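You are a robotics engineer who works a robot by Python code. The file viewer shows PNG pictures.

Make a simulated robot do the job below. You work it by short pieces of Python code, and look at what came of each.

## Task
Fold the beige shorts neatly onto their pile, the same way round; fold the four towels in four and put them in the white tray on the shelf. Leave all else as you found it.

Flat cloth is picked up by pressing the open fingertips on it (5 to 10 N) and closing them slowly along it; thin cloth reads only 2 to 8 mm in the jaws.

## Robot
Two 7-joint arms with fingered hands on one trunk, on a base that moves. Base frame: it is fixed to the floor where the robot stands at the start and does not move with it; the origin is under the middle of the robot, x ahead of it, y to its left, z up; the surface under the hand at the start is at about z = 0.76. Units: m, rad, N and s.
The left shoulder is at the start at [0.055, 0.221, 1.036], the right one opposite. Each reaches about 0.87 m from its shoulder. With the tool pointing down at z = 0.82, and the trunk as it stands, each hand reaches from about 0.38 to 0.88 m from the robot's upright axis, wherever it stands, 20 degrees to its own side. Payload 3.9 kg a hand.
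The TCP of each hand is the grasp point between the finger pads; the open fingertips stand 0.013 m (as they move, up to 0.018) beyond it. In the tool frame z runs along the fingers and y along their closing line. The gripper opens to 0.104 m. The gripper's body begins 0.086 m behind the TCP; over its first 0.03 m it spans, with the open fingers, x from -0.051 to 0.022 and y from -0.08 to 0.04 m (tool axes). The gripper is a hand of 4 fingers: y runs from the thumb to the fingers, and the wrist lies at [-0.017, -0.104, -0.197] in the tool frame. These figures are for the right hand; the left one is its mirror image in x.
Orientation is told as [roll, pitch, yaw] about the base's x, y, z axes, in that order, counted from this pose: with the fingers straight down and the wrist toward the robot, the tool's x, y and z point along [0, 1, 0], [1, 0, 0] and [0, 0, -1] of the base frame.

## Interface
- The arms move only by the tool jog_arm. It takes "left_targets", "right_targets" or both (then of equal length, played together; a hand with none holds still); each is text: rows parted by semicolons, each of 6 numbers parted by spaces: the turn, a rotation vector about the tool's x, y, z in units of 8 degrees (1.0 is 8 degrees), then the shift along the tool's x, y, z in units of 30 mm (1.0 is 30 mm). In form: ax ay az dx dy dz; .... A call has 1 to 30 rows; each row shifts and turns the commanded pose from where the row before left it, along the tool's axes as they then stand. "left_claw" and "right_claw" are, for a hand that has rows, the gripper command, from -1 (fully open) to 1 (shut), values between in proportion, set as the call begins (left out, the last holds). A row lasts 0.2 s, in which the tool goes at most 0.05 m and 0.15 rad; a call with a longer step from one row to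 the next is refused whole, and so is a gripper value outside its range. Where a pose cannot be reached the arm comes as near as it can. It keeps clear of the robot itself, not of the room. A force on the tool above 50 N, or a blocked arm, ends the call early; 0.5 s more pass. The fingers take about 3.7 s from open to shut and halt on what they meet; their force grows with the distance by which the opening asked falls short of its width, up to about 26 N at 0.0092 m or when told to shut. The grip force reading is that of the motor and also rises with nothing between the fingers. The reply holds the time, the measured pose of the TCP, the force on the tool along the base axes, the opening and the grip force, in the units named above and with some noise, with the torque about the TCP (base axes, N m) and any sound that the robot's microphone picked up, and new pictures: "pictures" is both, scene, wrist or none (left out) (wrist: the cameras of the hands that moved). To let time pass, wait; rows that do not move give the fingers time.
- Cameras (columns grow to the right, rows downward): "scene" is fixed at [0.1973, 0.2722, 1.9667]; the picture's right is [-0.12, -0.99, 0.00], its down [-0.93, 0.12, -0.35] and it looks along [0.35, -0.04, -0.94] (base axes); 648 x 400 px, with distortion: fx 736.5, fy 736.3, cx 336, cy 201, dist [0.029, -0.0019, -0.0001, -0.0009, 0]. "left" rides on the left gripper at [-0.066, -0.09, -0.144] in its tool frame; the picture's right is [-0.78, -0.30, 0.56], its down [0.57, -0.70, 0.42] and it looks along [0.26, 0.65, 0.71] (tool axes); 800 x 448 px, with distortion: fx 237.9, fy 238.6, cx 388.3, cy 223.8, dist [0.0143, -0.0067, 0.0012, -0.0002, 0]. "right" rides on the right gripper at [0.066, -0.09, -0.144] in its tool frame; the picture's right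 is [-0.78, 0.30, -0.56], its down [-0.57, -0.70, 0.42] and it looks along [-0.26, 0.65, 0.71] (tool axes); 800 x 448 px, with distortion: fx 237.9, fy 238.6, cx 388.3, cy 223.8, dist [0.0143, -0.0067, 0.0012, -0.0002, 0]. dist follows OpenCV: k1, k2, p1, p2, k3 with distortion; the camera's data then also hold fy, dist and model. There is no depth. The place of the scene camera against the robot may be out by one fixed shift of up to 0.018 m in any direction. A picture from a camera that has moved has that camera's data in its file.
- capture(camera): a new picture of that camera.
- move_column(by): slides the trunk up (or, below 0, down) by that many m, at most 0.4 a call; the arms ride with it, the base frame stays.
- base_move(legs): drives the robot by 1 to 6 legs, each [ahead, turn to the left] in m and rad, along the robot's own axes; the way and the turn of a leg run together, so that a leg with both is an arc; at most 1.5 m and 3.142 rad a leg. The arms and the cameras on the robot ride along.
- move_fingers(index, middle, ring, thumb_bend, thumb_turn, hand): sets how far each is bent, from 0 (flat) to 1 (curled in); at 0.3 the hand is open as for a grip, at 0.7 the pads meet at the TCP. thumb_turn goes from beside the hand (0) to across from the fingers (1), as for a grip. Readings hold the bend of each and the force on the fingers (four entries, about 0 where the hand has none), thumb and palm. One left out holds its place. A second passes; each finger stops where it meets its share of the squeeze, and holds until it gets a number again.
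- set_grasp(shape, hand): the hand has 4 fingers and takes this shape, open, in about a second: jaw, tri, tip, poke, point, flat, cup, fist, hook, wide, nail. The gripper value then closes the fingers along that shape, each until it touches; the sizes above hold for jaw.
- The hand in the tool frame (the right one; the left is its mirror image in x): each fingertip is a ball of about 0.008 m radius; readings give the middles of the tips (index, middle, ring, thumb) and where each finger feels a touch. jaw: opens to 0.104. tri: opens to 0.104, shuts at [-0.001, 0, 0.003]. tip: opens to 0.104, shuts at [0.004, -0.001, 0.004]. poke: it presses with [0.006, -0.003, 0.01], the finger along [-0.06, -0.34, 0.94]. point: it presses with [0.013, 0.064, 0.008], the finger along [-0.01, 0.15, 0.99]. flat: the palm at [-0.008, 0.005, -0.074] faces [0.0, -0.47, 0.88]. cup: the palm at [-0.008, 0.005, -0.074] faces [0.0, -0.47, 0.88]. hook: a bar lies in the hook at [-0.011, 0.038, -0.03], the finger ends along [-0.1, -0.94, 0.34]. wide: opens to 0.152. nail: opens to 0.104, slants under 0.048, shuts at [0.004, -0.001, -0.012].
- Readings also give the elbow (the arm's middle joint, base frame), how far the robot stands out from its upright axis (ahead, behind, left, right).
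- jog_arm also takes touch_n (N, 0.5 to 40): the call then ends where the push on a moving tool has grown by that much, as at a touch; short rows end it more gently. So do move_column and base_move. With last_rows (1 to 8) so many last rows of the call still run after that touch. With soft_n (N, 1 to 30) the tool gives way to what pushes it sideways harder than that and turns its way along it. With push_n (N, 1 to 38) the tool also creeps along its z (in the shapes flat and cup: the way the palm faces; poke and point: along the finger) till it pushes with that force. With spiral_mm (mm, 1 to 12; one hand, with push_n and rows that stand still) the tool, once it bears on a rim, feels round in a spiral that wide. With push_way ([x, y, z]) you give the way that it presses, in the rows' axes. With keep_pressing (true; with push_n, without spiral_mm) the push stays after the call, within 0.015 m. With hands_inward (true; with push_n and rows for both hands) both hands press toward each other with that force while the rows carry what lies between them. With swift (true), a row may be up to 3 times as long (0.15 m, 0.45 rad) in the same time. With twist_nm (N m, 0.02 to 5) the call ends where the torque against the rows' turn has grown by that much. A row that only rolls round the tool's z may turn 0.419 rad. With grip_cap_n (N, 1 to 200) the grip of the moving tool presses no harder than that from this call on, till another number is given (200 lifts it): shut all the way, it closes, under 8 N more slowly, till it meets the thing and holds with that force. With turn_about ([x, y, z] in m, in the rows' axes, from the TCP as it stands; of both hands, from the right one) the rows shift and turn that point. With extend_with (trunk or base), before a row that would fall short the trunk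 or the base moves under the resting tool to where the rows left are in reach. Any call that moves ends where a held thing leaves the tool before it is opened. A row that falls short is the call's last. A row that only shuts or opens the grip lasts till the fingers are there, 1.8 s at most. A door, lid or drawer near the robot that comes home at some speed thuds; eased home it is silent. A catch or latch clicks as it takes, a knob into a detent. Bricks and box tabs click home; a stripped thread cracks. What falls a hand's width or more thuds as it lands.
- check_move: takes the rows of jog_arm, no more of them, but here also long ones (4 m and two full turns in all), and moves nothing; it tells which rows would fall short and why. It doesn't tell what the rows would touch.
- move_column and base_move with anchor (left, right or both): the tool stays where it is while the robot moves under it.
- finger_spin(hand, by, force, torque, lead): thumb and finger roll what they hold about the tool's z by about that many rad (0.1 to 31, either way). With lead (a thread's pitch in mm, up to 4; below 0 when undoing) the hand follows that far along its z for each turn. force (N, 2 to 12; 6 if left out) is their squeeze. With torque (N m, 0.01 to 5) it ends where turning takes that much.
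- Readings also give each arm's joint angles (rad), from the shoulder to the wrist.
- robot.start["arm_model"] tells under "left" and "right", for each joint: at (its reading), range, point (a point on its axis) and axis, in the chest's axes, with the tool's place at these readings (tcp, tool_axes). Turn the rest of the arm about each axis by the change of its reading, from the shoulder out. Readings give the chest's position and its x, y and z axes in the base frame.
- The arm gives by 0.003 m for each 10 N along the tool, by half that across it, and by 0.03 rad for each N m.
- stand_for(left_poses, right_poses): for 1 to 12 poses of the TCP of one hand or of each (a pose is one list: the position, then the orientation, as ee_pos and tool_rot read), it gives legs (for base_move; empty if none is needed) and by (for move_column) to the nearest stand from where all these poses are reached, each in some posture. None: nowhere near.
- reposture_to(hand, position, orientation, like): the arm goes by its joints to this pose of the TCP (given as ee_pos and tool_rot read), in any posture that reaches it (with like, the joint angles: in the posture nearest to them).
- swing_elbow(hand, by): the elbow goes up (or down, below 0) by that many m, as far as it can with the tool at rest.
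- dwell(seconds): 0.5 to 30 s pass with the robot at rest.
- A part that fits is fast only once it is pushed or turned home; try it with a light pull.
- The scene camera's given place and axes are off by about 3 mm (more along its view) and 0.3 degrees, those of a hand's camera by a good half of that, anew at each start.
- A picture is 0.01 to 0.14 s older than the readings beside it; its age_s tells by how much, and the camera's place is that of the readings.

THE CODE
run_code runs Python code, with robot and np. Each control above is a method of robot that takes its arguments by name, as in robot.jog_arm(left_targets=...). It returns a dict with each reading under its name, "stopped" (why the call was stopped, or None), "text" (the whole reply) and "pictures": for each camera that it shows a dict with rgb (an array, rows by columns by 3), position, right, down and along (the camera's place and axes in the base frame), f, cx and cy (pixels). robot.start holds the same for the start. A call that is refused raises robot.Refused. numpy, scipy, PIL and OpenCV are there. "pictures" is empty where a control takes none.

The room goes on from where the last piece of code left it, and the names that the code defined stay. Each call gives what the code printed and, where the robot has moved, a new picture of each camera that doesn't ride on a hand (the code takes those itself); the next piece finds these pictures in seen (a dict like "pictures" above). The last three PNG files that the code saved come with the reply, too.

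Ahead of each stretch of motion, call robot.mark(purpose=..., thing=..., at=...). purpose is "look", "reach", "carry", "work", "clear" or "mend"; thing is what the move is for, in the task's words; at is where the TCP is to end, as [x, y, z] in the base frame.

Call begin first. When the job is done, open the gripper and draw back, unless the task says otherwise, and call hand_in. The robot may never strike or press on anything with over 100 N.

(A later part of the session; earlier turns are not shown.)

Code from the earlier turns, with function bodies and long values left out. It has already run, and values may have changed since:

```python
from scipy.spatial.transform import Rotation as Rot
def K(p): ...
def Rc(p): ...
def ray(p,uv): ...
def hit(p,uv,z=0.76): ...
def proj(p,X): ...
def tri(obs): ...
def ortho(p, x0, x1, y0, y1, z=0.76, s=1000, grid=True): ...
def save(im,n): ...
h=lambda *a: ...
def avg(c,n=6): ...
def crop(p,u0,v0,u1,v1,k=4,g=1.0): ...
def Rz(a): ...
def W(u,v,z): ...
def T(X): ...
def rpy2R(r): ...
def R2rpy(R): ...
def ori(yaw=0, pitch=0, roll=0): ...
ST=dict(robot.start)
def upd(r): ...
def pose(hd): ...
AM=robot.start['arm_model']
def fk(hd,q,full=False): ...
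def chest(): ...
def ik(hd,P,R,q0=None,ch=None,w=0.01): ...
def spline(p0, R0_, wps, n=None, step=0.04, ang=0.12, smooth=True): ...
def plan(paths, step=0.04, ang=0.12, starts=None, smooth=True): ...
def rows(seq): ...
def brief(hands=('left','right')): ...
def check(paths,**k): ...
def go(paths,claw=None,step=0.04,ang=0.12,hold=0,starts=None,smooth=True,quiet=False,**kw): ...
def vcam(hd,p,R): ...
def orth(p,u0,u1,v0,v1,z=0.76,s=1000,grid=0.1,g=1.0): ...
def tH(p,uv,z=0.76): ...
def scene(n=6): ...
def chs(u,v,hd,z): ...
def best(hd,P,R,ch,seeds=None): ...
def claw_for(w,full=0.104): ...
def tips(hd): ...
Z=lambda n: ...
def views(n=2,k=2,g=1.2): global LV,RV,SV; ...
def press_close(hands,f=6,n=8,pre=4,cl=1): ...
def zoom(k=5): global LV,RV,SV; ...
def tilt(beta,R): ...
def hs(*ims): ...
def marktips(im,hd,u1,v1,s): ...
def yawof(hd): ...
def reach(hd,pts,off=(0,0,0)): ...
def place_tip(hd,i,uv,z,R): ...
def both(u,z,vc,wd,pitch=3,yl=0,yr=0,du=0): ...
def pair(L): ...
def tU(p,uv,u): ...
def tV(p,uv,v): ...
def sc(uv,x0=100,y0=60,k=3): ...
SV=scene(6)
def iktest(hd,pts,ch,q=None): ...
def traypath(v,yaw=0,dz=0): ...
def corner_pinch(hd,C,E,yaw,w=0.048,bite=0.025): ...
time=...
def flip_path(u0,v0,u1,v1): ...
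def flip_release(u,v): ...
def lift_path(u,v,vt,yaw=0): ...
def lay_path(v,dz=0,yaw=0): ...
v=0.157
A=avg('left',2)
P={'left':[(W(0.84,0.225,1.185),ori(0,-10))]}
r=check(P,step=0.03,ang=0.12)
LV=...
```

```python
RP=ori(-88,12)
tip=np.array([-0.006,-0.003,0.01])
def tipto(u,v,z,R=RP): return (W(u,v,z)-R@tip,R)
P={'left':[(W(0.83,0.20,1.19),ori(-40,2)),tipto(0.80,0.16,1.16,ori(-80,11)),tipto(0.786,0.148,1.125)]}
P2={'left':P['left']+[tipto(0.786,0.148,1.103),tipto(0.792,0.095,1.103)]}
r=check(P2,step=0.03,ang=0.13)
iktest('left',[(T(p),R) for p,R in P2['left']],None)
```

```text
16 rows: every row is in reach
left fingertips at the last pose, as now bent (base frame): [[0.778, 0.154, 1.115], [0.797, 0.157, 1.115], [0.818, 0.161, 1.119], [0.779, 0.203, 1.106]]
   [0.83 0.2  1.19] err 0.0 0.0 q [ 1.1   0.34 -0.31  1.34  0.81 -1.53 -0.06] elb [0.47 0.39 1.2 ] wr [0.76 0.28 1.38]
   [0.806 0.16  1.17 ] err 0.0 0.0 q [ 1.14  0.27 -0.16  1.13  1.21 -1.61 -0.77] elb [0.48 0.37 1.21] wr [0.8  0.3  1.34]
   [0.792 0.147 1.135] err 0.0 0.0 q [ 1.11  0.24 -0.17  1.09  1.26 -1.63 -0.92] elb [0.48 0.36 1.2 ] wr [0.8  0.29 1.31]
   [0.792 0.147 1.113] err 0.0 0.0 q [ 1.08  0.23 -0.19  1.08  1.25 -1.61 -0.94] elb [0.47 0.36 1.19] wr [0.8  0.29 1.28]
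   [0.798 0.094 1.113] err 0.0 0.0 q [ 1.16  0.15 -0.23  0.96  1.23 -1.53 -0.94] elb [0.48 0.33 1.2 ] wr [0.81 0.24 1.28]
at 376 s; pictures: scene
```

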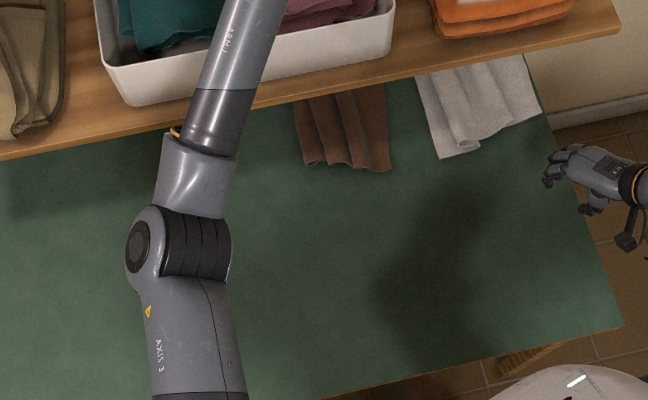

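```python
q=np.array(ST['left_joint angles'])
print('now',q,T(ik('left',*pose('left'),q)[3]).round(3).tolist())
for p,R in P2['left']:
    q,e,ea,J=ik('left',p,R,q)
print(q.round(2),T(J).round(3).tolist())
m=AM['left'];print(np.round(m['point'],3).tolist(),np.round(m['axis'],2).tolist(),m['at'])
def axes(hd,q):
    m=AM[hd];R=np.eye(3);out=[]
    for i in range(7):
        a=np.array(m['axis'][i]);a/=np.linalg.norm(a);out.append(R@a);R=R@Rot.from_rotvec(a*(q[i]-m['at'][i])).as_matrix()
    return T(np.array(out)@chest()[1].T)
print(axes('left',q).round(2).tolist())
print(axes('left',np.array(ST['left_joint angles'])).round(2).tolist())
```

```text
now [ 1.232  0.29  -0.421  1.126  0.538 -1.709  0.56 ] [[0.188, 0.278, 1.289], [0.206, 0.344, 1.302], [0.288, 0.354, 1.274], [0.487, 0.357, 1.23], [0.584, 0.311, 1.267], [0.773, 0.24, 1.397], [0.797, 0.24, 1.348]]
[ 1.16  0.15 -0.23  0.96  1.23 -1.53 -0.94] [[0.188, 0.278, 1.289], [0.206, 0.345, 1.301], [0.284, 0.344, 1.264], [0.479, 0.33, 1.203], [0.584, 0.295, 1.225], [0.81, 0.238, 1.284], [0.811, 0.196, 1.248]]
[[0.07, 0.154, 0.0], [0.055, 0.221, 0.006], [0.053, 0.304, 0.03], [0.077, 0.498, 0.09], [0.172, 0.436, 0.09], [0.368, 0.298, 0.1], [0.401, 0.298, 0.056]] [[0.0, -0.96, -0.3], [0.69, 0.21, -0.69], [0.02, -0.96, -0.27], [0.17, 0.27, -0.95], [-0.67, 0.74, 0.09], [-0.67, -0.54, -0.51], [-0.61, 0.0, 0.8]] [-0.80931, 1.83661, 0.98384, 2.42147, 1.35211, -1.07408, 0.99833]
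[[0.02, -0.95, -0.3], [0.4, -0.26, 0.88], [-0.91, 0.0, 0.42], [-0.2, -0.88, -0.43], [-0.82, 0.39, -0.42], [-0.57, -0.55, 0.61], [-0.03, 0.75, 0.66]]
[[0.02, -0.95, -0.3], [0.34, -0.27, 0.9], [-0.94, -0.11, 0.32], [-0.13, -0.76, -0.64], [-0.69, 0.53, -0.5], [-0.48, -0.85, -0.24], [-0.45, -0.0, 0.89]]
at 376 s; pictures: none, as the robot has not moved
```

```python
robot.mark(purpose='mend',thing='pink towel',at=P['left'][-1][0].tolist())
upd(robot.set_grasp(shape='poke',hand='left'))
go(P,step=0.03,ang=0.13)
print(tips('left').round(3))
LV=avg('left',5)
save(crop(LV,0,0,800,448,2,1.7),'a.png')
```

```text
left T [0.792  0.147  1.1354] rpy [ -0.3 -12.1 -87.7] F [0.3, 0.1, -0.4] w 0.0 gf 0.0 elb [0.48 0.37 1.2 ]
t 381.2 stopped None chest [0.1219 0.1237 1.2888]
[[0.785 0.146 1.133]
 [0.804 0.16  1.179]
 [0.821 0.166 1.187]
 [0.785 0.16  1.173]]
at 381 s; pictures: scene, a.png
```

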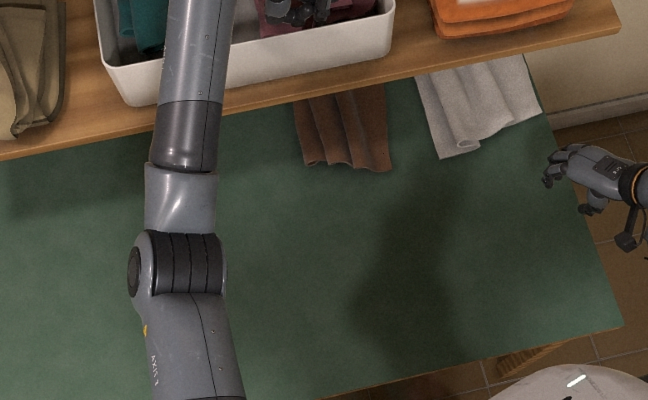

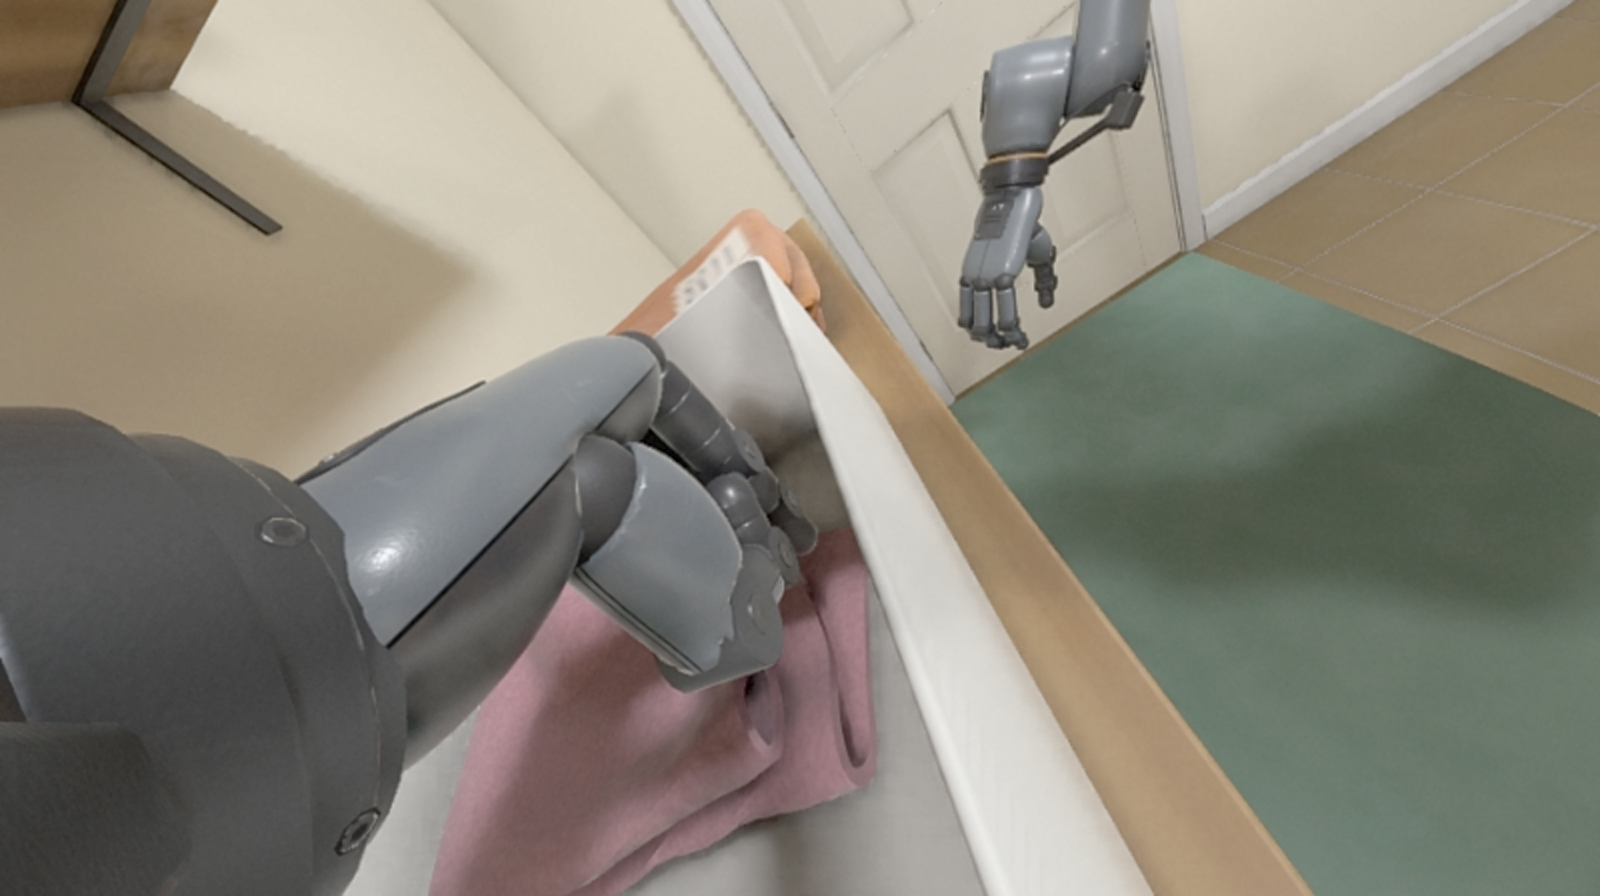

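```python
print([tH(LV,h(*uv),1.104).round(3) for uv in [(825,532),(855,532),(868,640),(812,600)]])
go({'left':[tipto(0.785,0.148,1.108)]},step=0.01,touch_n=3)
upd(robot.jog_arm(left_targets=Z(3),push_n=3));brief(['left']);print(tips('left')[0].round(3))
p,R=pose('left')
go({'left':[(p+W(0.007,-0.053,0),R)]},step=0.008,push_n=3);print(tips('left')[0].round(3))
A=avg('left',3)
go({'left':[tipto(0.80,0.11,1.15),(W(0.835,0.165,1.19),ori(-45,0))]},step=0.025,ang=0.13)
LV=avg('left',6)
save(crop(A,0,0,800,448,2,1.7),'a.png');save(crop(LV,0,0,800,448,2,1.7),'b.png')
save(orth(LV,0.74,1.06,0.02,0.44,1.11,2800,0.05,1.8),'c.png')
```

```text
[array([0.787, 0.125, 1.104]), array([0.774, 0.134, 1.104]), array([0.783, 0.178, 1.104]), array([0.801, 0.153, 1.104])]
left T [0.7917 0.1477 1.1186] rpy [  0. -12. -88.] F [0.2, 0.4, -0.6] w 0.0 gf 0.0 elb [0.47 0.37 1.19]
t 382.3 stopped None chest [0.1216 0.1236 1.2887]
left T [0.7915 0.1482 1.1144] rpy [  0. -12. -88.] F [-0.2, 0.4, 0.8] w 0.0 gf 0.1 elb [0.47 0.37 1.19]
t 383.3 stopped None chest [0.1213 0.1235 1.2888]
[0.785 0.147 1.112]
left T [0.7979 0.0969 1.1134] rpy [  0. -12. -88.] F [0.4, 1.7, 4.7] w 0.0 gf 0.0 elb [0.48 0.34 1.21]
t 385.3 stopped None chest [0.1204 0.1243 1.2888]
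[0.791 0.097 1.11 ]
left T [0.8356 0.1645 1.1863] rpy [ -0.1   0.1 -44.9] F [0.5, 0.3, -0.9] w 0.0 gf 0.0 elb [0.48 0.36 1.22]
t 387.4 stopped None chest [0.1218 0.1236 1.2888]
at 387 s; pictures: scene, a.png, b.png, c.png
```

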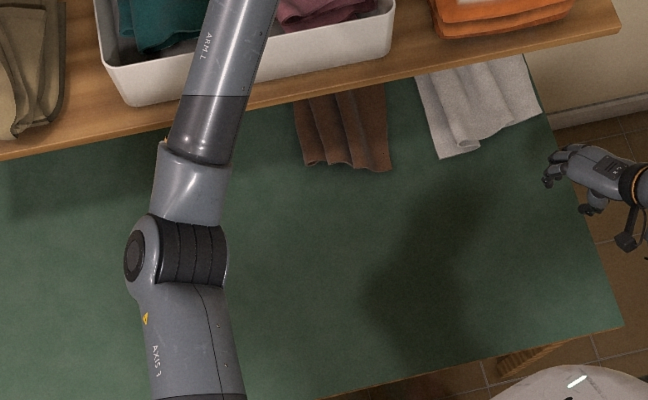

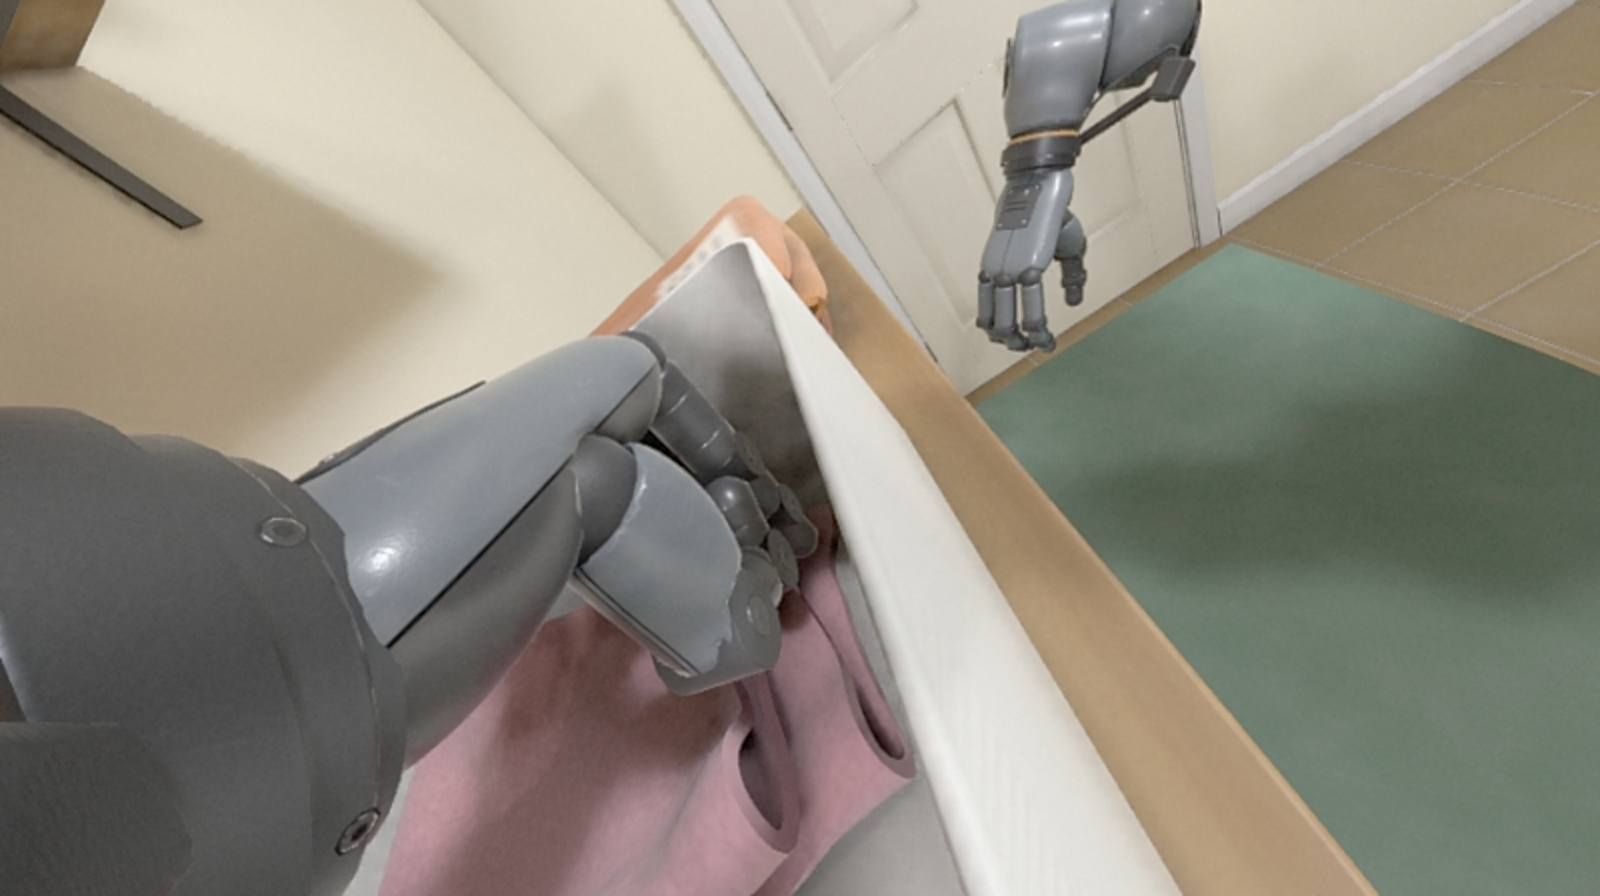

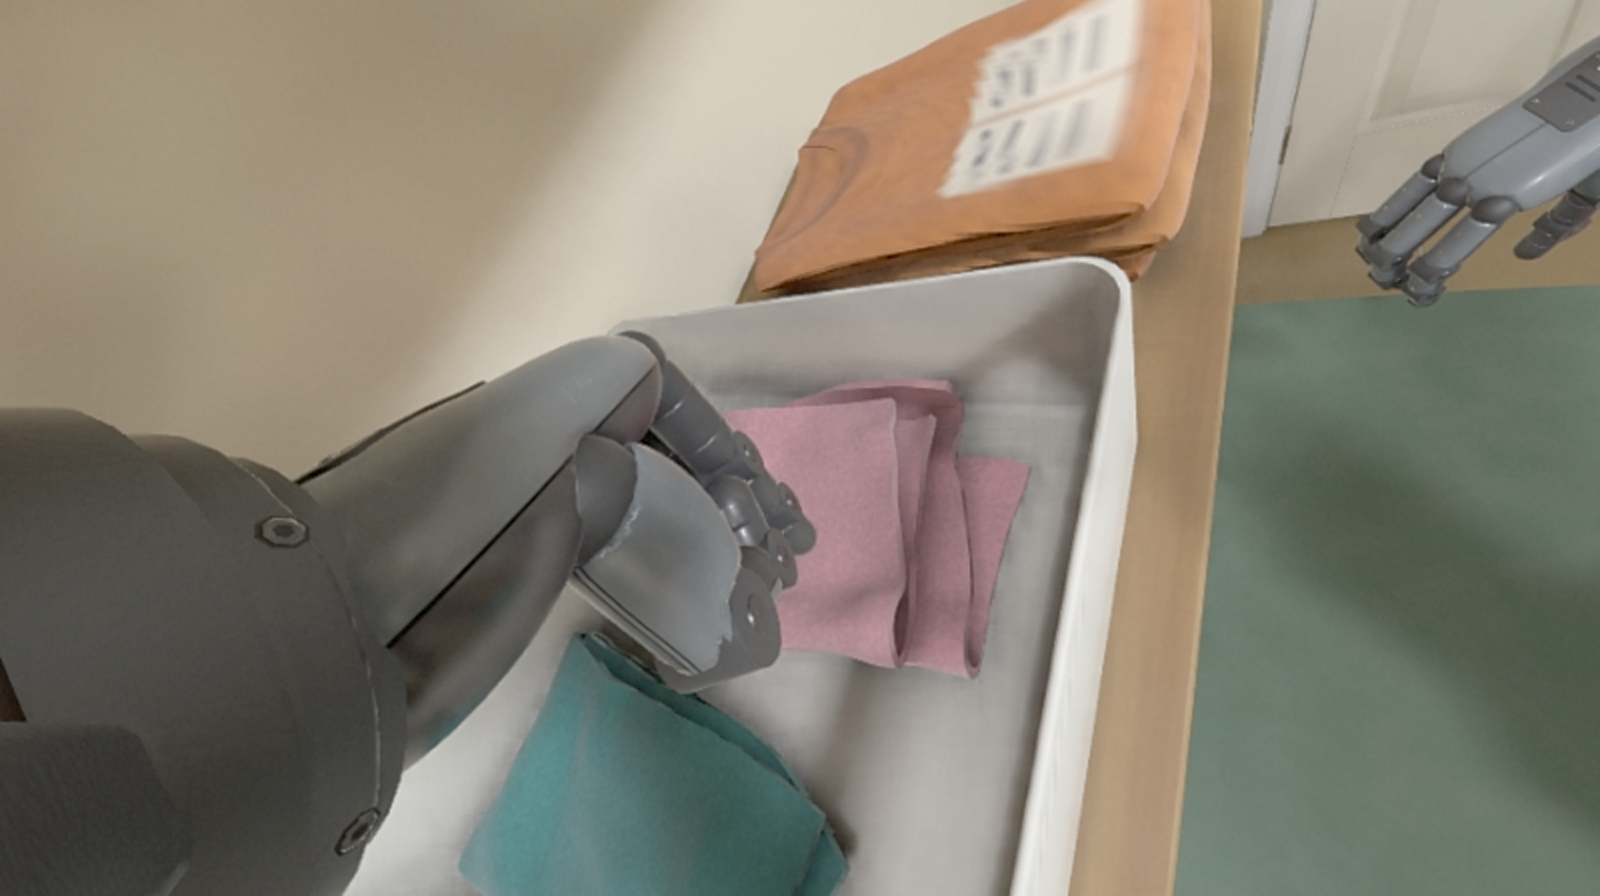

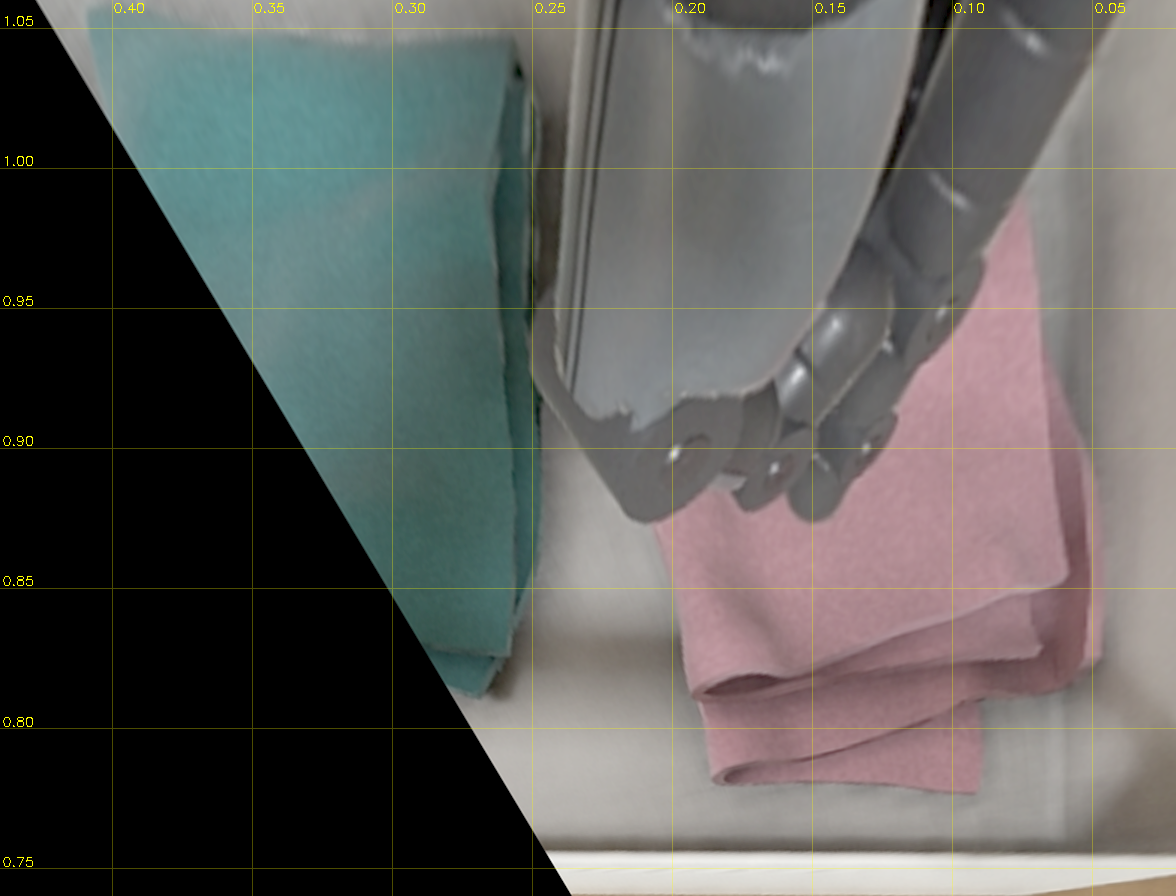

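```python
RT=ori(10,4)
P={'left':[(W(0.86,0.125,1.185),ori(-15,3)),(W(0.878,0.103,1.16),RT)]}
P2={'left':P['left']+[(W(0.878,0.103,1.12),RT)]}
r=check(P2,step=0.03,ang=0.13)
if 'every row' in r['text']:
    robot.mark(purpose='mend',thing='pink towel',at=W(0.878,0.103,1.121).tolist())
    upd(robot.set_grasp(shape='jaw',hand='left'));print(tips('left').round(3))
    go(P,claw={'left':claw_for(0.05)},step=0.02,ang=0.12)
    print(tips('left').round(3))
    LV=avg('left',6)
    save(crop(LV,0,0,800,448,2,1.7),'a.png')
    save(orth(LV,0.74,1.06,0.02,0.30,1.125,2800,0.05,1.8),'b.png')
```

```text
9 rows: every row is in reach
left fingertips at the last pose, as now bent (base frame): [[0.863, 0.19, 1.118], [0.852, 0.206, 1.165], [0.842, 0.223, 1.174], [0.857, 0.188, 1.16]]
[[0.867 0.116 1.183]
 [0.882 0.133 1.182]
 [0.895 0.153 1.184]
 [0.795 0.205 1.184]]
left T [0.8783 0.1028 1.1601] rpy [ 0.2 -4.1 10.1] F [0.0, 0.4, -0.7] w 0.0496 gf 0.1 elb [0.49 0.3  1.25]
t 390.7 stopped None chest [0.1214 0.123  1.2879]
[[0.912 0.098 1.158]
 [0.909 0.119 1.158]
 [0.905 0.14  1.162]
 [0.845 0.097 1.155]]
at 391 s; pictures: scene, a.png, b.png
```

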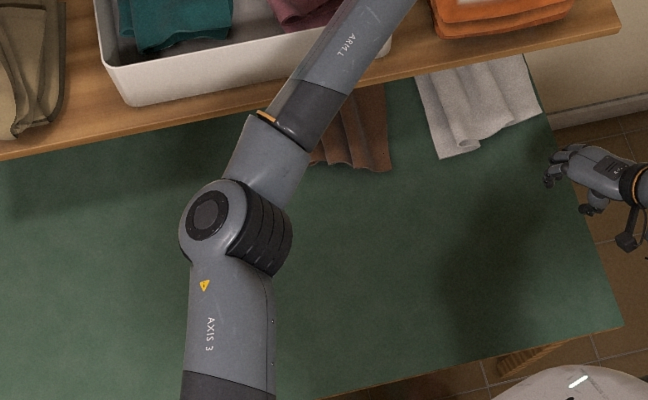

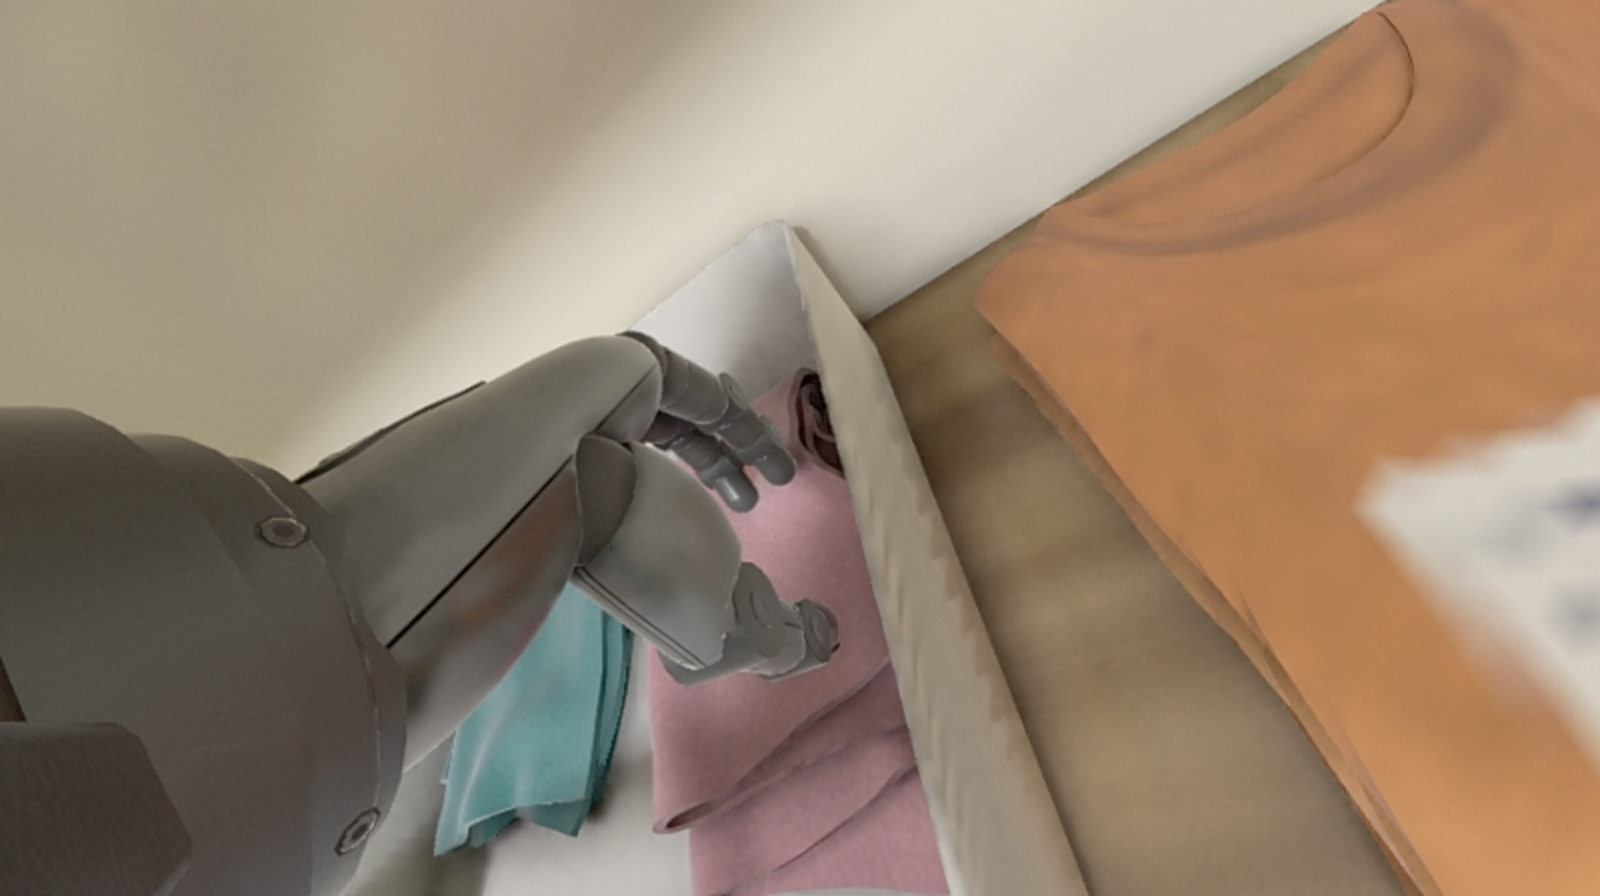

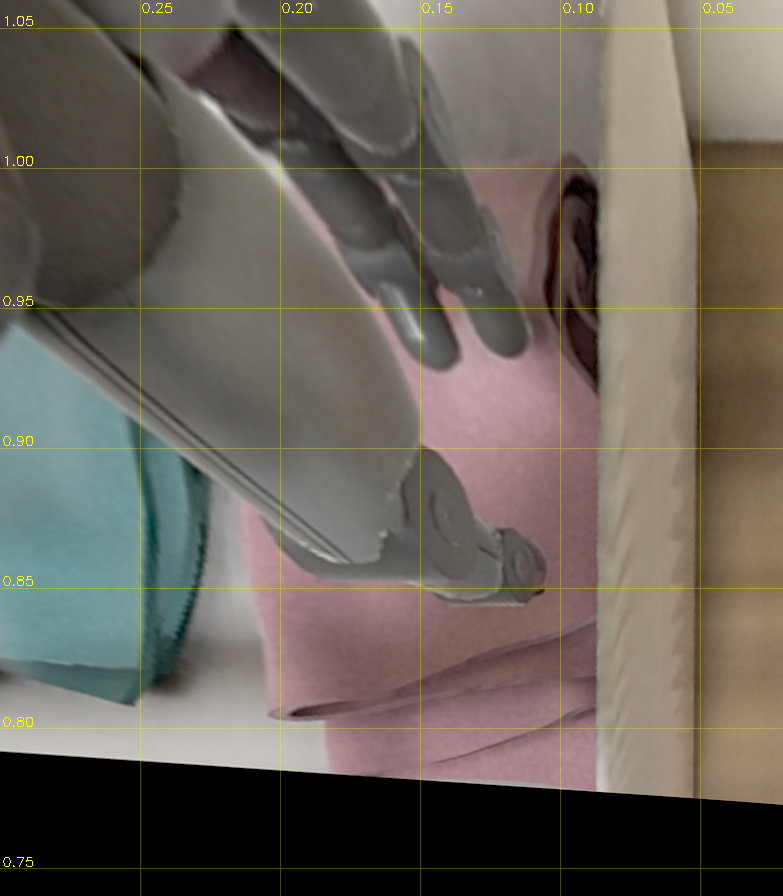

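```python
go({'left':[(W(0.875,0.103,1.128),RT)]},step=0.014)
press_close(['left'],f=5,n=6,pre=4)
A=avg('left',3)
go({'left':[(W(0.872,0.108,1.16),ori(8,6)),(W(0.86,0.125,1.205),ori(3,10))]},step=0.02)
LV=avg('left',3)
save(crop(A,0,0,800,448,2,1.7),'a.png');save(crop(LV,0,0,800,448,2,1.7),'b.png')
```

```text
left T [0.8753 0.1032 1.1291] rpy [-0.3 -4.  10. ] F [0.2, 0.3, 0.9] w 0.0496 gf 0.1 elb [0.48 0.3  1.23]
t 391.8 stopped None chest [0.1211 0.1236 1.2881]
left T [0.875  0.1031 1.1267] rpy [-0.3 -3.9 10. ] F [0.4, 0.7, 2.9] w 0.0499 gf 0.0 elb [0.48 0.3  1.23]
t 392.8 stopped None chest [0.1208 0.1239 1.2881]
left T [0.8743 0.1032 1.1268] rpy [-0.4 -4.1 10. ] F [0.7, 0.4, 5.8] w 0.0 gf 26.0 elb [0.48 0.3  1.23]
t 396.4 stopped None chest [0.1202 0.1237 1.2881]
left [[0.876, 0.096, 1.123], [0.877, 0.115, 1.122], [0.871, 0.132, 1.126], [0.855, 0.099, 1.123]]
left T [0.8609 0.1248 1.2015] rpy [ 0.1 -9.9  3.2] F [0.2, 0.2, -1.2] w 0.0 gf 26.3 elb [0.49 0.34 1.23]
t 397.9 stopped None chest [0.1214 0.1235 1.288 ]
at 398 s; pictures: scene, a.png, b.png
```

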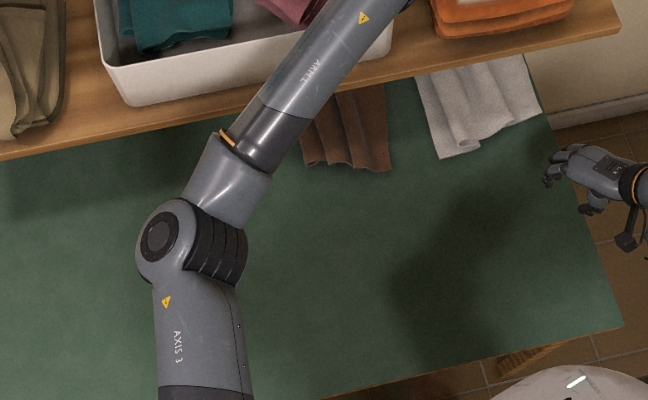

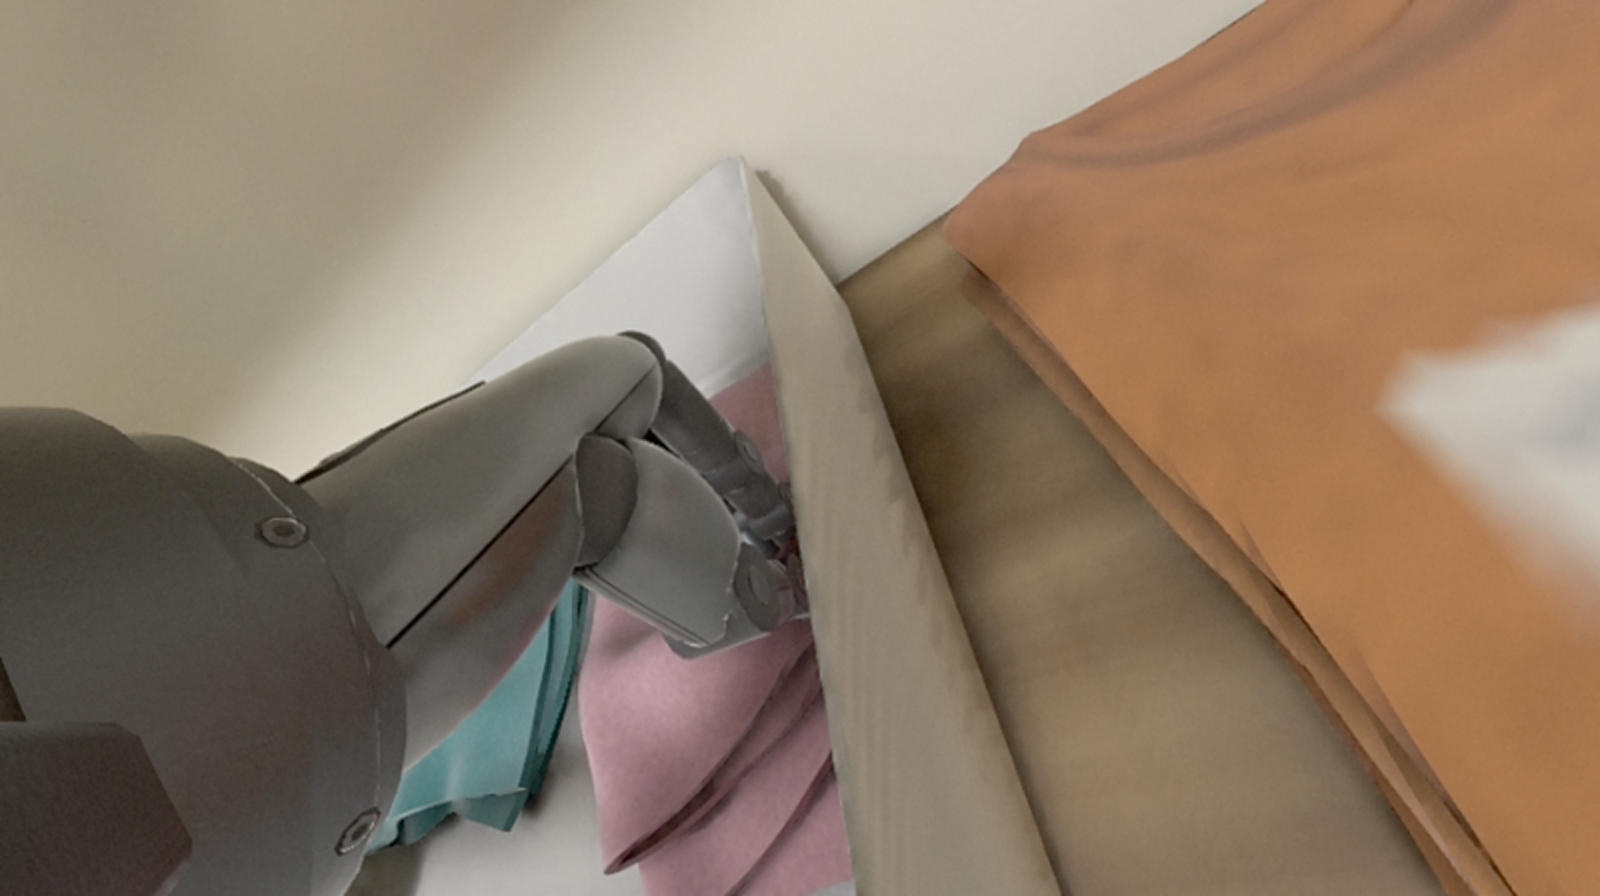

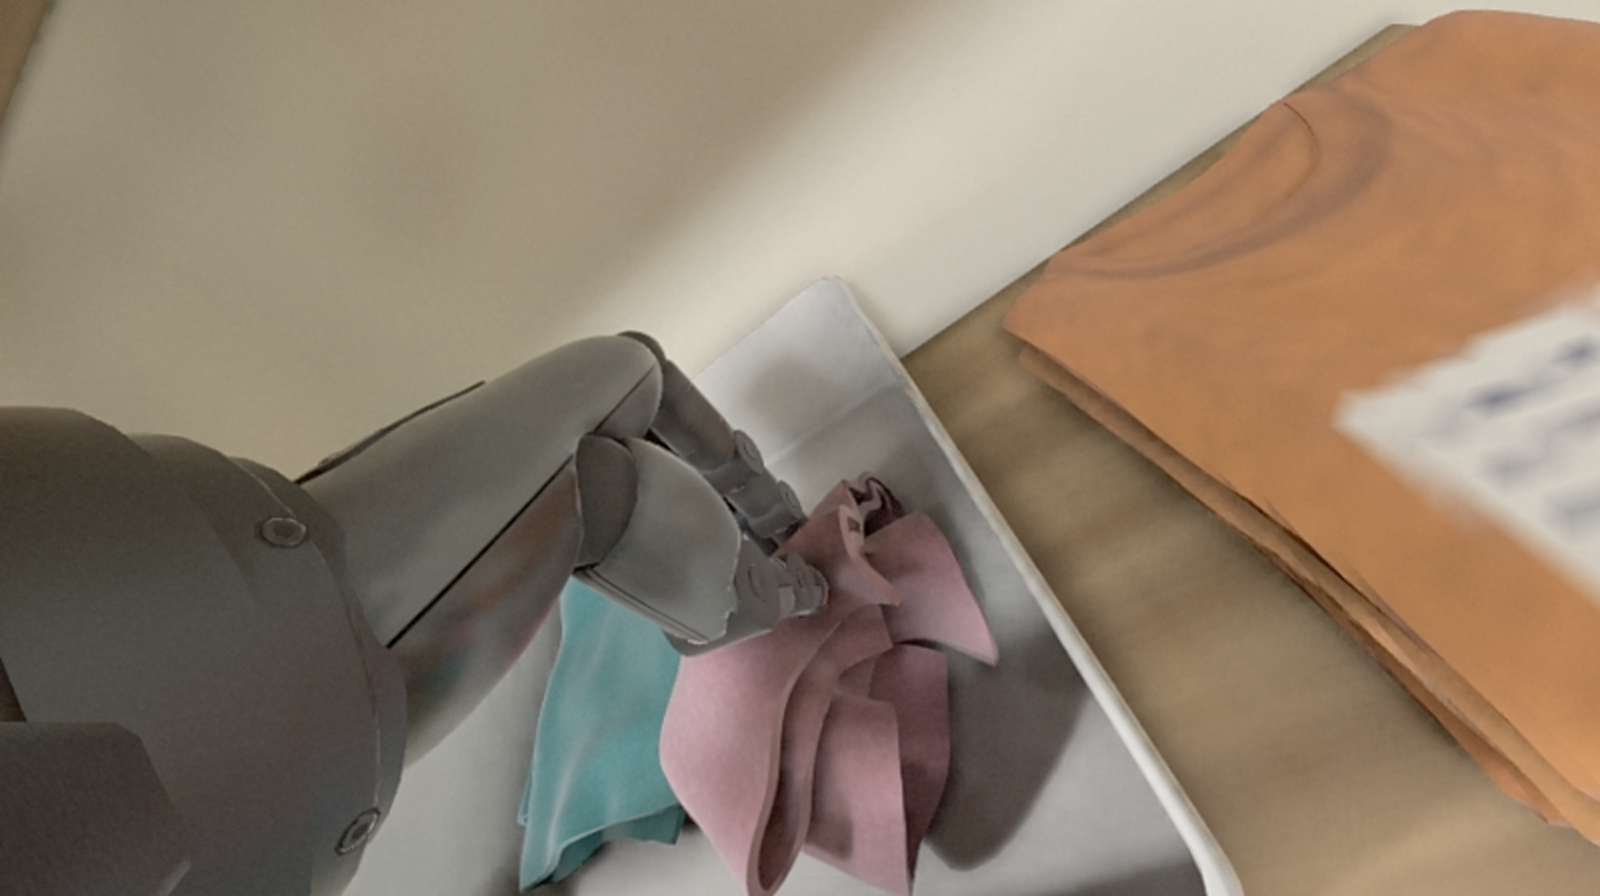

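```python
P={'left':[(W(0.81,0.14,1.28),ori(0,24)),(W(0.73,0.15,1.36),ori(-3,45)),(W(0.64,0.16,1.375),ori(-10,45)),(W(0.60,0.16,1.30),ori(-30,30)),(W(0.58,0.16,1.20),ori(-50,18))]}
r=check(P,step=0.03,ang=0.12)
if 'every row' in r['text']:
    robot.mark(purpose='mend',thing='pink towel',at=W(0.58,0.16,1.20).tolist())
    go(P,step=0.03,ang=0.12)
    time.sleep(1.5)
    views(1,g=1.4)
    save(crop(SV,150,0,550,300,3,1.4),'c.png')
```

```text
18 rows: every row is in reach
left fingertips at the last pose, as now bent (base frame): [[0.556, 0.216, 1.196], [0.571, 0.227, 1.196], [0.581, 0.243, 1.2], [0.546, 0.234, 1.19]]
left T [0.5801 0.1618 1.1991] rpy [ -0.1 -18.  -50.3] F [0.4, 0.3, -0.8] w 0.0 gf 26.3 elb [0.35 0.41 1.05]
t 402.3 stopped None chest [0.1214 0.1239 1.2883]
at 404 s; pictures: scene, a.png, b.png, c.png
```

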